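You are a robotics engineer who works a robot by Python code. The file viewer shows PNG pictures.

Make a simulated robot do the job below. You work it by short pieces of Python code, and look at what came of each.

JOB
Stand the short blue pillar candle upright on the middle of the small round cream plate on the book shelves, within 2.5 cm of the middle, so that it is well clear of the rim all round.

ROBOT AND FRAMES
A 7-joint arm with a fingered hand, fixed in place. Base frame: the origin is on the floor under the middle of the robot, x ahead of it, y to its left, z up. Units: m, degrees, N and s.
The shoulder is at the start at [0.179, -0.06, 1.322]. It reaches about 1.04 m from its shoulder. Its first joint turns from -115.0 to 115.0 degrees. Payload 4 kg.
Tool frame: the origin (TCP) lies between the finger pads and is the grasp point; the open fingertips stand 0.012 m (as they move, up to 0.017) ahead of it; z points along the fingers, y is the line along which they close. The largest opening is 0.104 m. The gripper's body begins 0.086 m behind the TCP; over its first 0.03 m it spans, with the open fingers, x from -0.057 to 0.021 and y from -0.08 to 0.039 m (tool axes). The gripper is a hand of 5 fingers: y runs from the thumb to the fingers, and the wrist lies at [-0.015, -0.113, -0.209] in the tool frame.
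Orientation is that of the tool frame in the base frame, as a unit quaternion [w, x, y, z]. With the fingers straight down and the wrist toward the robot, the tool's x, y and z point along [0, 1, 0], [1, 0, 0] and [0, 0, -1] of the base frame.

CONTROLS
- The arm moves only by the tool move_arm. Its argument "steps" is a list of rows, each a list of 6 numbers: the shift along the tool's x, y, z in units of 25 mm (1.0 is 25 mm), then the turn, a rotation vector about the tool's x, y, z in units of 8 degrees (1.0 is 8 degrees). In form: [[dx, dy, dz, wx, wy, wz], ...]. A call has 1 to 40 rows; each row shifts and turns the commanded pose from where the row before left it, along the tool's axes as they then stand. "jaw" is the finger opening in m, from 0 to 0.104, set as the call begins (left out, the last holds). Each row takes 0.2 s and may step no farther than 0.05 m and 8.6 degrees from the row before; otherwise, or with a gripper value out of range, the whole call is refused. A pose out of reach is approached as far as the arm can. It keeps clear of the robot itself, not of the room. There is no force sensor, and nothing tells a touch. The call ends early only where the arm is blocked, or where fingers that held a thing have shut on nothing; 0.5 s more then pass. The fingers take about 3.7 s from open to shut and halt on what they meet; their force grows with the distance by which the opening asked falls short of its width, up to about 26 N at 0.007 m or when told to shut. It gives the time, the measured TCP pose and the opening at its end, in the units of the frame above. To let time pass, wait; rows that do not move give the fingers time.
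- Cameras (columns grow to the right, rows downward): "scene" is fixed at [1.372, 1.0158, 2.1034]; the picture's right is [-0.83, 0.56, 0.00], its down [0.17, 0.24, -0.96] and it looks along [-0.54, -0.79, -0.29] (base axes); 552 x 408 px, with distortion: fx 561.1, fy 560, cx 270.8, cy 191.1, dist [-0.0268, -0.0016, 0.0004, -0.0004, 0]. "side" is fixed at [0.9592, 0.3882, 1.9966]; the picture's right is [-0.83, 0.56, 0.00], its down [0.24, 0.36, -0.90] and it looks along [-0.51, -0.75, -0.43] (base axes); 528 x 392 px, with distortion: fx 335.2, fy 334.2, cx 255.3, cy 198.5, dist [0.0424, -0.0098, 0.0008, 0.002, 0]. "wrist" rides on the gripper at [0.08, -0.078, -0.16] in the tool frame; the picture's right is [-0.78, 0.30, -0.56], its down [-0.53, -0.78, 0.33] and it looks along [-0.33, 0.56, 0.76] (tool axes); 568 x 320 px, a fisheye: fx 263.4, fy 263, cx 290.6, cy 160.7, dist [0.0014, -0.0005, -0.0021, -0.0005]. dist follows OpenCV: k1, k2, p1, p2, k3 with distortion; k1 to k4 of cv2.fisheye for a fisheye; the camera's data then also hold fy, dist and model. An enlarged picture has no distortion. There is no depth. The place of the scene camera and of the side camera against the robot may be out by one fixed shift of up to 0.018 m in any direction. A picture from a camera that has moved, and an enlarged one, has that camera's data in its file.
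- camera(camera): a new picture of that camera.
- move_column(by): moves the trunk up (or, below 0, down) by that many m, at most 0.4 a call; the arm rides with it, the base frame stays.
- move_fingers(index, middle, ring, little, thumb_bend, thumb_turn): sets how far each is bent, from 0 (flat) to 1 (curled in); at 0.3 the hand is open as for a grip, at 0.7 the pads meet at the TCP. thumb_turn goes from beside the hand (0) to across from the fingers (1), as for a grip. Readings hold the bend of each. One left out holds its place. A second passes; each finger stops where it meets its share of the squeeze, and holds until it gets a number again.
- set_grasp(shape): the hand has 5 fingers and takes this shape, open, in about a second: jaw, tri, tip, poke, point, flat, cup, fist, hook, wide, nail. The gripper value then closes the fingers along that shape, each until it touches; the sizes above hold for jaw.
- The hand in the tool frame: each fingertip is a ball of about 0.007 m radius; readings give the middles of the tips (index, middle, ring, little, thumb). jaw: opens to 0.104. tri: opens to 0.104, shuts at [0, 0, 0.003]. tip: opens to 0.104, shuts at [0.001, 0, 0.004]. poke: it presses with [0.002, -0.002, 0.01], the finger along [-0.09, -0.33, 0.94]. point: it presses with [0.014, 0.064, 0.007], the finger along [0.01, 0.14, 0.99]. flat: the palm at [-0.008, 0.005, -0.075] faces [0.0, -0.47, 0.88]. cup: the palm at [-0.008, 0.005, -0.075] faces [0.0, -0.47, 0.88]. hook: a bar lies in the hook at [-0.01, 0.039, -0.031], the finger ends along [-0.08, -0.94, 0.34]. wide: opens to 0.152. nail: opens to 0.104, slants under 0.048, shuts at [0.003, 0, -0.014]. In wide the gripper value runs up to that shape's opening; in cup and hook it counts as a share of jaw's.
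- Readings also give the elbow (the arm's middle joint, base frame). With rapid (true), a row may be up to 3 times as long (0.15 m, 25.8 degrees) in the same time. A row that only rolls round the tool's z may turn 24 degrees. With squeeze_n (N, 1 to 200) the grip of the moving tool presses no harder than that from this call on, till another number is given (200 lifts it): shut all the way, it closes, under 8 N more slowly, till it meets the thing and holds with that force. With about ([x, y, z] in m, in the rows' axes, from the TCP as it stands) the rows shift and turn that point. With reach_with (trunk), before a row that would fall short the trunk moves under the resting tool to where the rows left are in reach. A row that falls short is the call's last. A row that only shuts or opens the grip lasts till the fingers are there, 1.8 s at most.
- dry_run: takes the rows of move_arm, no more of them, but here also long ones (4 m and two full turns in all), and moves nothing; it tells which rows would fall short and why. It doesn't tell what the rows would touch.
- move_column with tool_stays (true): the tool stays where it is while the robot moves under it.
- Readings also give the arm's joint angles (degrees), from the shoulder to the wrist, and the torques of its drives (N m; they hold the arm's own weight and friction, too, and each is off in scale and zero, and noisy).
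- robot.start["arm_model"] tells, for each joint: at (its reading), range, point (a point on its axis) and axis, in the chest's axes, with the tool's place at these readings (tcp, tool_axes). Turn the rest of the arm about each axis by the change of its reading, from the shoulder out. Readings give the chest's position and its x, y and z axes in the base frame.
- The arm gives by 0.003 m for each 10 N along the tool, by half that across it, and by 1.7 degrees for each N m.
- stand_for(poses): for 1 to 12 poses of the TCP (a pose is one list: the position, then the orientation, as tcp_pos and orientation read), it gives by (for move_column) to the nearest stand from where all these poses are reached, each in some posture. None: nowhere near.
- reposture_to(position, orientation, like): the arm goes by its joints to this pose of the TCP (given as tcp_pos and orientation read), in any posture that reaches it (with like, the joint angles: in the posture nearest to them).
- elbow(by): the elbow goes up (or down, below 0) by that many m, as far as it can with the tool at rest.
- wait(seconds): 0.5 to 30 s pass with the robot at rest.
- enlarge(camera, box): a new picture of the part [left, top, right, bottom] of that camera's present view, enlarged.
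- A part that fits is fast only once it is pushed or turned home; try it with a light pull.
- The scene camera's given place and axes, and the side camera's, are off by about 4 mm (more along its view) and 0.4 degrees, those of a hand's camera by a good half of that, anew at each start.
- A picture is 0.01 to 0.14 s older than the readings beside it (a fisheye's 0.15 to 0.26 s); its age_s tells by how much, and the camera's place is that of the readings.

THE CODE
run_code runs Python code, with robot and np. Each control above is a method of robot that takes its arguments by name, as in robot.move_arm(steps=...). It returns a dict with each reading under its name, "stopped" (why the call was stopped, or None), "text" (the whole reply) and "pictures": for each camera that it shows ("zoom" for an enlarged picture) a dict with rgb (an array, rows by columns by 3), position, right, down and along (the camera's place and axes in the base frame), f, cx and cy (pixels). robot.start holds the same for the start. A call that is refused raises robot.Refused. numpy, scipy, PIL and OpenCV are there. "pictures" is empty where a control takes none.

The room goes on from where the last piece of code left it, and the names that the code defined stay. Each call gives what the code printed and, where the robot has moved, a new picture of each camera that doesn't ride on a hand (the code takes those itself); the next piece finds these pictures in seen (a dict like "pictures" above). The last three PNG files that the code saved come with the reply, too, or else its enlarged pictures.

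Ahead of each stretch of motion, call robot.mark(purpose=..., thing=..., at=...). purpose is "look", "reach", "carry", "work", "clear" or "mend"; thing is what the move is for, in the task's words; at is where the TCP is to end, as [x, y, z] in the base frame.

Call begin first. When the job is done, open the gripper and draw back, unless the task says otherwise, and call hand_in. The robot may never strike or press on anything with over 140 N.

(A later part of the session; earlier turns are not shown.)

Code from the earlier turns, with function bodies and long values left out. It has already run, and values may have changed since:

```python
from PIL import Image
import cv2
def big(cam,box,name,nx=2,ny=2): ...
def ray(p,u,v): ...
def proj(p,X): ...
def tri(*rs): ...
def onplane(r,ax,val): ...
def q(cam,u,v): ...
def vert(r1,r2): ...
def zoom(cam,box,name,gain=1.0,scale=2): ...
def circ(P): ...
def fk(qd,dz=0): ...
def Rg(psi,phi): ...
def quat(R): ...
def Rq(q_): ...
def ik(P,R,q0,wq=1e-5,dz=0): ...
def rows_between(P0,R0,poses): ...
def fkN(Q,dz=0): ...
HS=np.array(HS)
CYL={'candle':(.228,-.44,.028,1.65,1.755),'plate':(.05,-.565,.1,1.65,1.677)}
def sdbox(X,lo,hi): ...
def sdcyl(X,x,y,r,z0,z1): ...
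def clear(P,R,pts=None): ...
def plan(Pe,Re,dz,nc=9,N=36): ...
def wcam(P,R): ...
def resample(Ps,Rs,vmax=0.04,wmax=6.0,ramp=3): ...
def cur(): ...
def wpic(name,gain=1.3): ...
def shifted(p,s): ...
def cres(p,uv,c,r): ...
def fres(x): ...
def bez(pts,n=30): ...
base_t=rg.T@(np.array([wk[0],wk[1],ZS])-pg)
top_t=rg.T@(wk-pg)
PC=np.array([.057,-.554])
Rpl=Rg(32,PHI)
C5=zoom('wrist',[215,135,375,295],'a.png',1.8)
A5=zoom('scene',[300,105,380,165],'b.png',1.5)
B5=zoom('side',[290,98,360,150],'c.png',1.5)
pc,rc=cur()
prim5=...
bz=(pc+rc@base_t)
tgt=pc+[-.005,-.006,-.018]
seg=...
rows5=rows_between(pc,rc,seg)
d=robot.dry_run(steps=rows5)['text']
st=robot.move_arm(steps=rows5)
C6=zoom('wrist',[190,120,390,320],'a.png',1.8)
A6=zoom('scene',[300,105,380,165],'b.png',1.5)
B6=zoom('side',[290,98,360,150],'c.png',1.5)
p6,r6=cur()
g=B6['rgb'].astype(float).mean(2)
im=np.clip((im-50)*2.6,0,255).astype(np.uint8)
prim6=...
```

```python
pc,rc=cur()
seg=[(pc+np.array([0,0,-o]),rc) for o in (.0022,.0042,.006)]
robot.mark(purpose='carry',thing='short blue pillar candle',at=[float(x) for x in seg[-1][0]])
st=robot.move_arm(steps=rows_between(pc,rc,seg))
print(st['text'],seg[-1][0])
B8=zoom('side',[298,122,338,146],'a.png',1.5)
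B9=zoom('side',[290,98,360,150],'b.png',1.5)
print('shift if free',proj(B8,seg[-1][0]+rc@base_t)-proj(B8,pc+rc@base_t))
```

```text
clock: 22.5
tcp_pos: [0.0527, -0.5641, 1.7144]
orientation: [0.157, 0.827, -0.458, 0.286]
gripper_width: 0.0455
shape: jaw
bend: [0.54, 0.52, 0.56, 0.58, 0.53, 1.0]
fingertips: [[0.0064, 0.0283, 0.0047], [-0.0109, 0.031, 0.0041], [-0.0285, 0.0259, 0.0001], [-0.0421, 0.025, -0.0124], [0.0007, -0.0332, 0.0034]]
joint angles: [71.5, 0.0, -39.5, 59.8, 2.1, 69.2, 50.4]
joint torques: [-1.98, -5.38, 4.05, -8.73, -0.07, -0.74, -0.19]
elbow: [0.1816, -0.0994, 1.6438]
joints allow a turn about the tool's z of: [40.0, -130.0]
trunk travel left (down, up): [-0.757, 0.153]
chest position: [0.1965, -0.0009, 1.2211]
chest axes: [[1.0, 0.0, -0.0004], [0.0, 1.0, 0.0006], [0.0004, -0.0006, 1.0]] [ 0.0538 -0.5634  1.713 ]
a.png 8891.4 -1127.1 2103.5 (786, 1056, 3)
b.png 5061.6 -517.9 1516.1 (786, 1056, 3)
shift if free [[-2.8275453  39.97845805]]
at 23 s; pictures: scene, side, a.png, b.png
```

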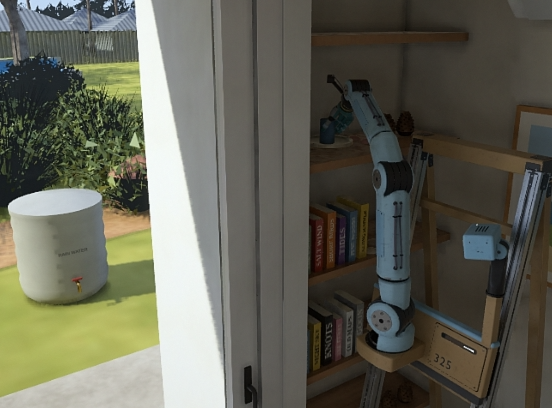

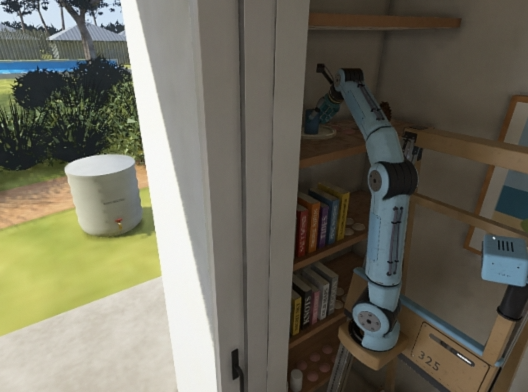

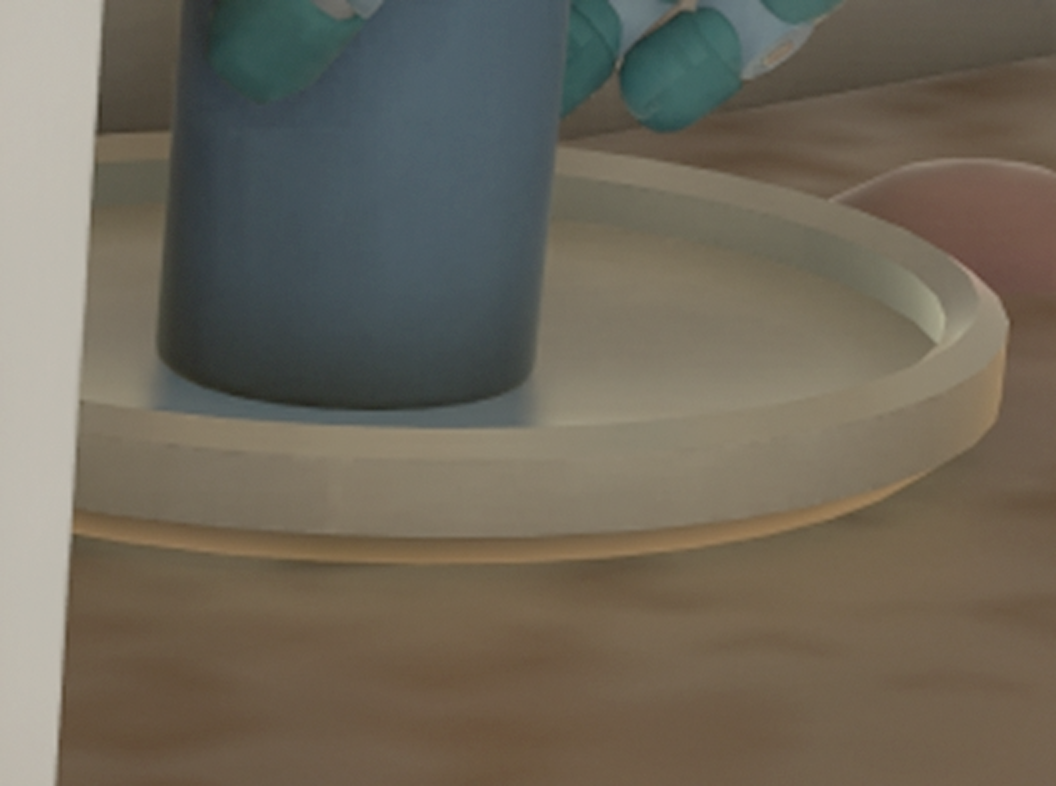

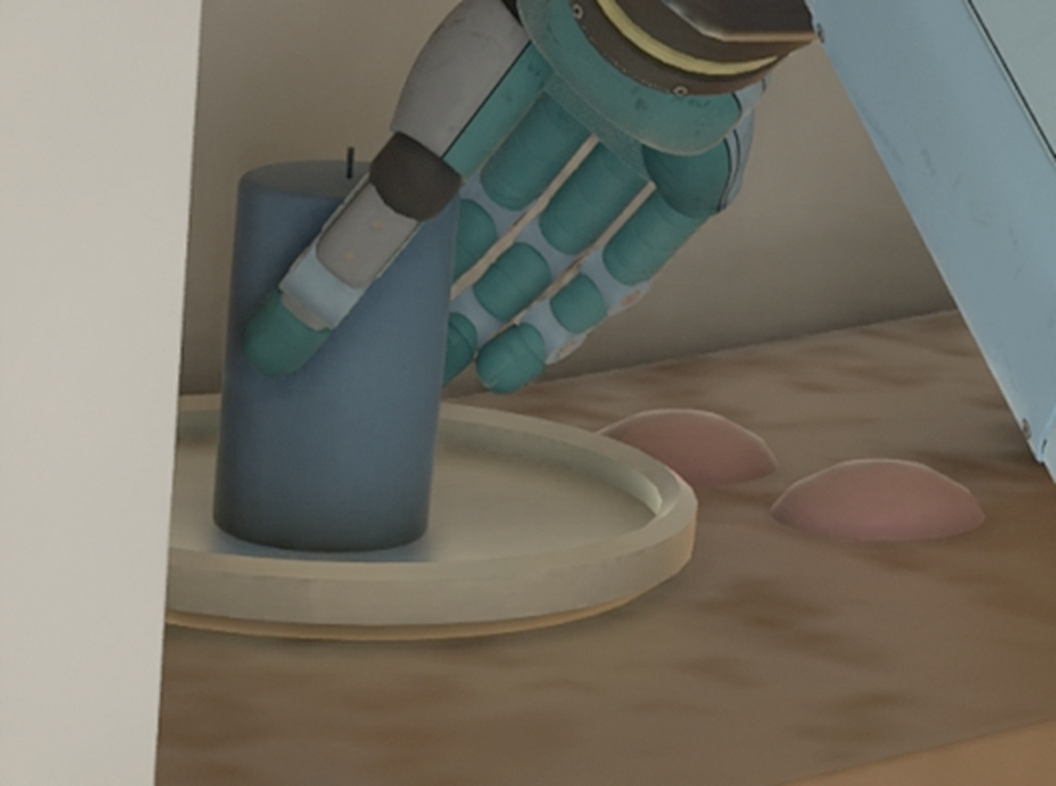

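```python
pc,rc=cur()
CYL['candle']=(.052,-.56,.028,1.657,1.746)
HSsave=HS.copy();HS[:4,1]=.048;HS[4,1]=-.048;HS[5:7,1]=.054;HS[10,1]=-.05
h2=np.array([np.sin(np.radians(32)),-np.cos(np.radians(32)),0])
end=np.array([.02,-.41,1.78])
Pp=bez([pc,pc-.045*h2+[0,0,.04],pc-.085*h2+[0,0,.062],end]);Rp=np.array([rc]*len(Pp))
cl=clear(Pp,Rp);print({k:round(float(v.min()),3) for k,v in cl.items()},cl['candle'].min(1).round(3))
seg=resample(Pp,Rp,vmax=.022)
rows7=rows_between(pc,rc,seg);d=robot.dry_run(steps=rows7)['text'];print(d);assert d.startswith('every') and cl['candle'].min()>.006
robot.mark(purpose='clear',thing='short blue pillar candle',at=[float(x) for x in end])
st=robot.move_arm(steps=[[0]*6],jaw=0.082)
print(st['gripper_width'],st['fingertips'],st['tcp_pos'])
assert st['gripper_width']>.075
st=robot.move_arm(steps=rows7)
print(st['text'])
W9=wpic('a.png')
uv=proj(W9,[.052,-.56,1.68])[0];print(uv)
C9=zoom('wrist',[int(uv[0]-85),max(0,int(uv[1]-75)),int(uv[0]+85),int(uv[1]+85)],'b.png',1.8)
A9=zoom('scene',[300,100,420,180],'c.png',1.5)
```

```text
{'wall': 0.184, 'back': 0.055, 'shelf': 0.037, 'upper': 0.027, 'ladder': 0.088, 'candle': 0.008, 'plate': 0.014} [0.009 0.008 0.009 0.009 0.01  0.012 0.014 0.015 0.017 0.019 0.021 0.024 0.027 0.031 0.034 0.038 0.042 0.045 0.049 0.054 0.058 0.062 0.067 0.072 0.077 0.082
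 0.087 0.093 0.099 0.105]
every row is in reach
fingertips at the last pose, as now bent (base frame): [[0.001, -0.43, 1.778], [-0.009, -0.42, 1.767], [-0.013, -0.404, 1.76], [-0.022, -0.387, 1.76], [0.051, -0.393, 1.775]]
0.0837 [[0.0071, 0.0482, 0.0045], [-0.0111, 0.0482, 0.0041], [-0.028, 0.048, 0.0], [-0.0419, 0.0453, -0.0136], [-0.0002, -0.049, 0.0033]] [0.0527, -0.5627, 1.7116]
clock: 26.8
tcp_pos: [0.0212, -0.4093, 1.7765]
orientation: [0.158, 0.826, -0.459, 0.287]
gripper_width: 0.0838
shape: jaw
bend: [0.38, 0.38, 0.39, 0.42, 0.38, 0.98]
fingertips: [[0.0071, 0.0482, 0.0045], [-0.0111, 0.0482, 0.0041], [-0.028, 0.048, 0.0], [-0.0419, 0.0453, -0.0136], [-0.0002, -0.049, 0.0033]]
joint angles: [77.3, -10.9, -35.9, 54.7, -0.8, 83.3, 45.3]
joint torques: [-1.92, -0.33, 3.87, -8.43, 0.27, -1.18, -0.05]
elbow: [0.1633, -0.0163, 1.6444]
joints allow a turn about the tool's z of: [30.0, -80.0]
trunk travel left (down, up): [-0.757, 0.153]
chest position: [0.1965, -0.0005, 1.2208]
chest axes: [[1.0, 0.0, -0.0003], [0.0, 1.0, 0.0003], [0.0003, -0.0003, 1.0]]
[197.52306375 177.30439012]
b.png 1374.4 1181.1 418.5 (1136, 1136, 3)
c.png 5143.0 -267.3 881.7 (822, 1104, 3)
at 27 s; pictures: scene, side, a.png, b.png, c.png
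```

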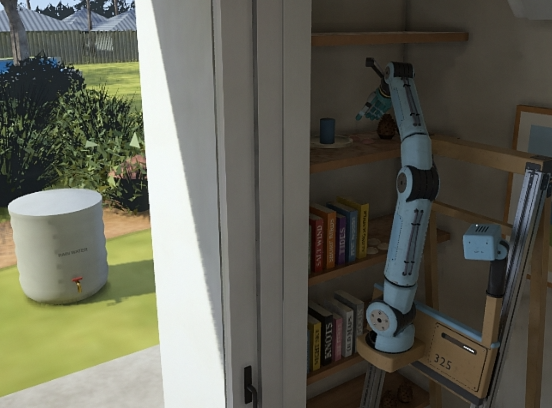

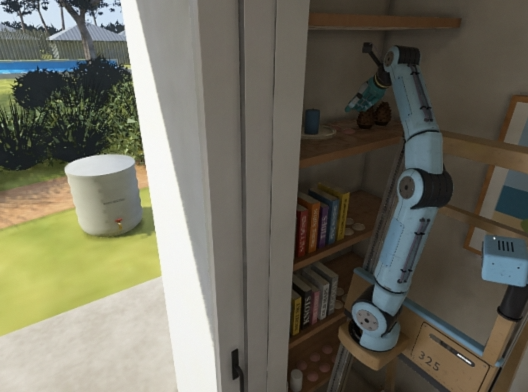

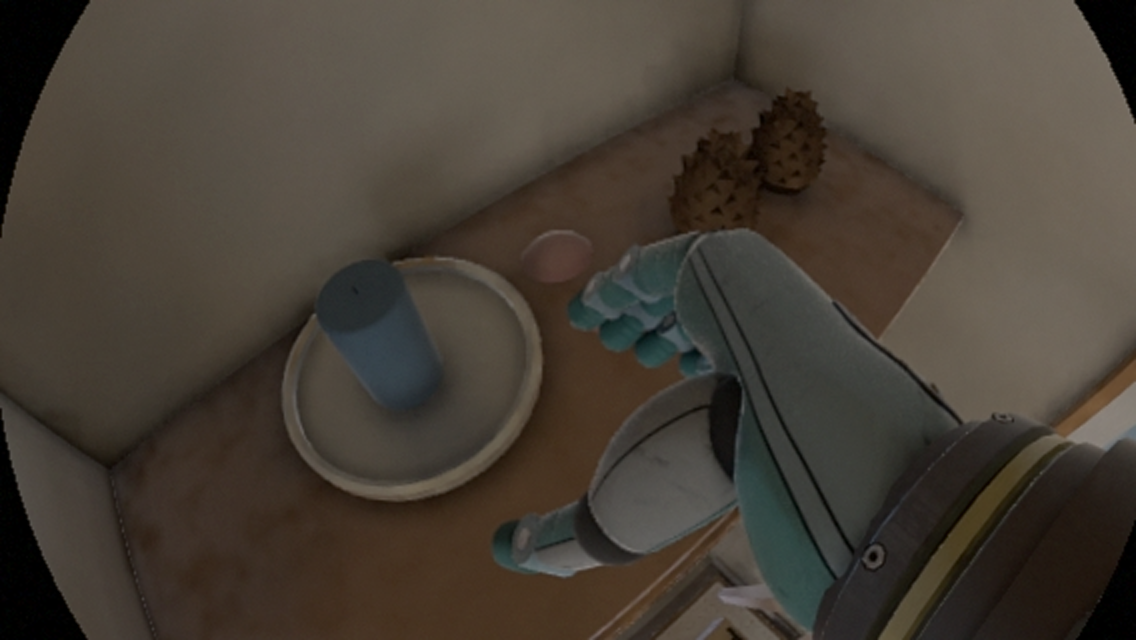

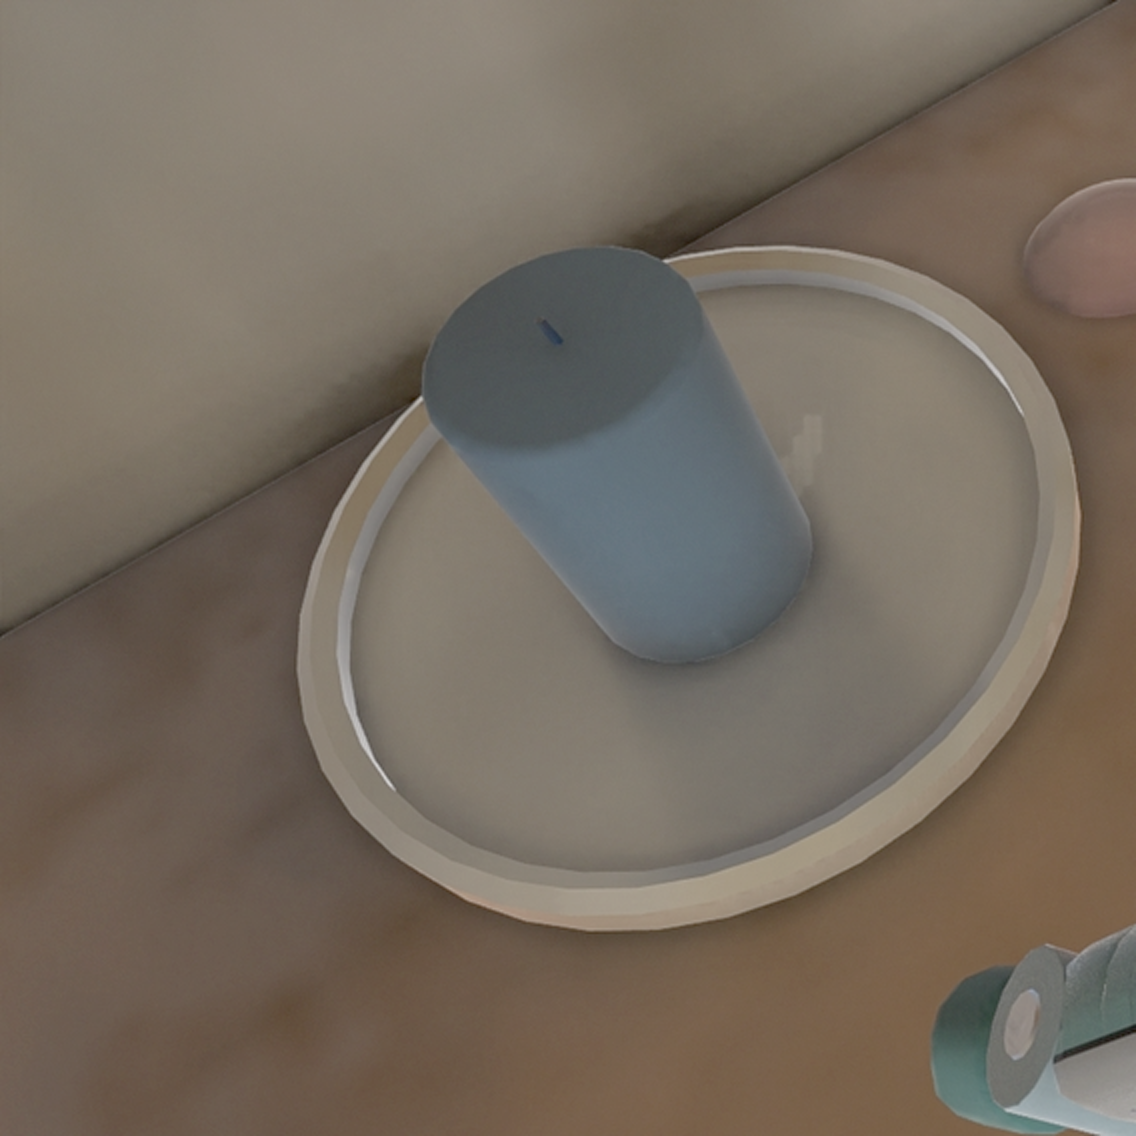

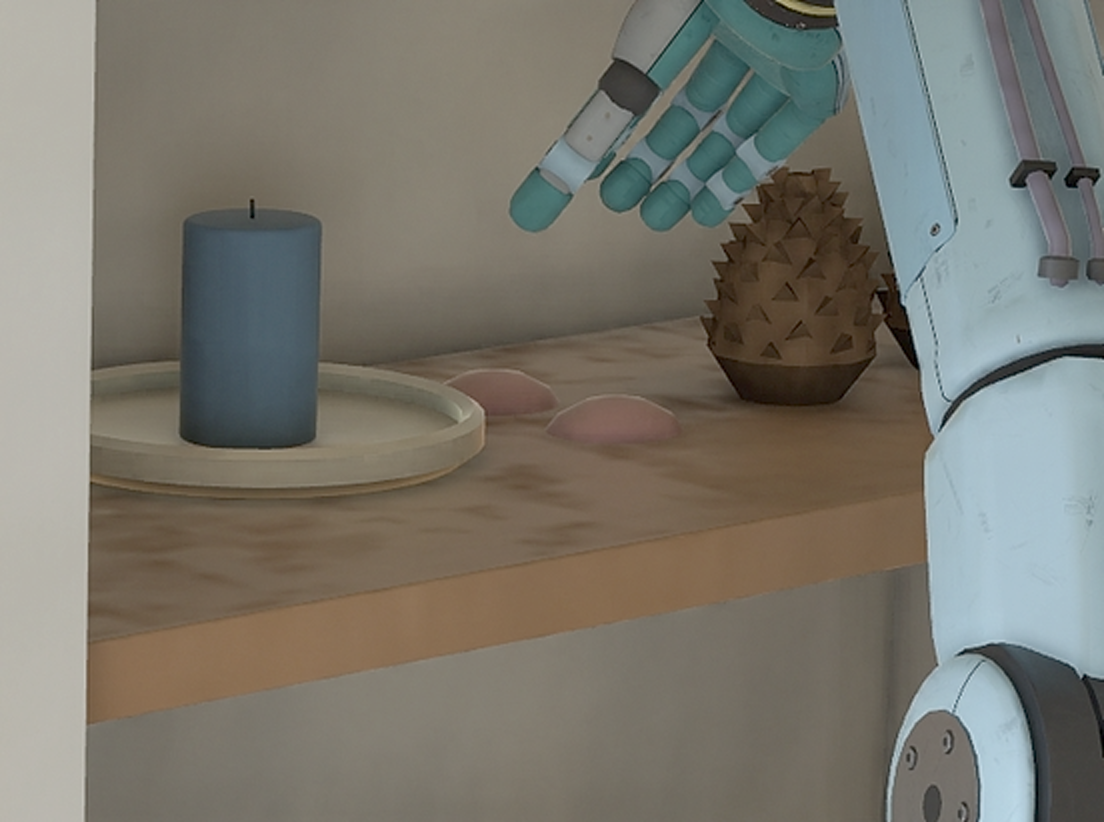

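```python
rim9=[(420,400),(360,470),(315,560),(299,660),(325,755),(385,835),(480,893),(600,912),(720,900),(850,845),(960,760),(1035,655),(1072,550),(1070,445),(1030,355),(950,288),(860,254),(770,245),(680,256)]
a,ea=circ([onplane(ray(C9,*p),2,1.669) for p in rim9])
b,eb=circ([onplane(ray(C9,*p),2,1.658) for p in [(612,640),(640,657),(680,663),(730,652),(775,620),(803,582),(812,545)]])
wk=onplane(ray(C9,560,342),2,1.745)
print(a,ea,b,eb,wk,np.linalg.norm(a[:2]-b[:2]),np.linalg.norm(a[:2]-wk[:2]))
```

```text
[ 0.049  -0.5605  0.0937] 0.0008 [ 0.0533 -0.5585  0.0276] 0.0003 [ 0.0532 -0.559   1.745 ] 0.004742362280551749 0.004459820624195529
at 27 s; pictures: none, as the robot has not moved
```

Request:
hand_in()

```text
Handed in.
```

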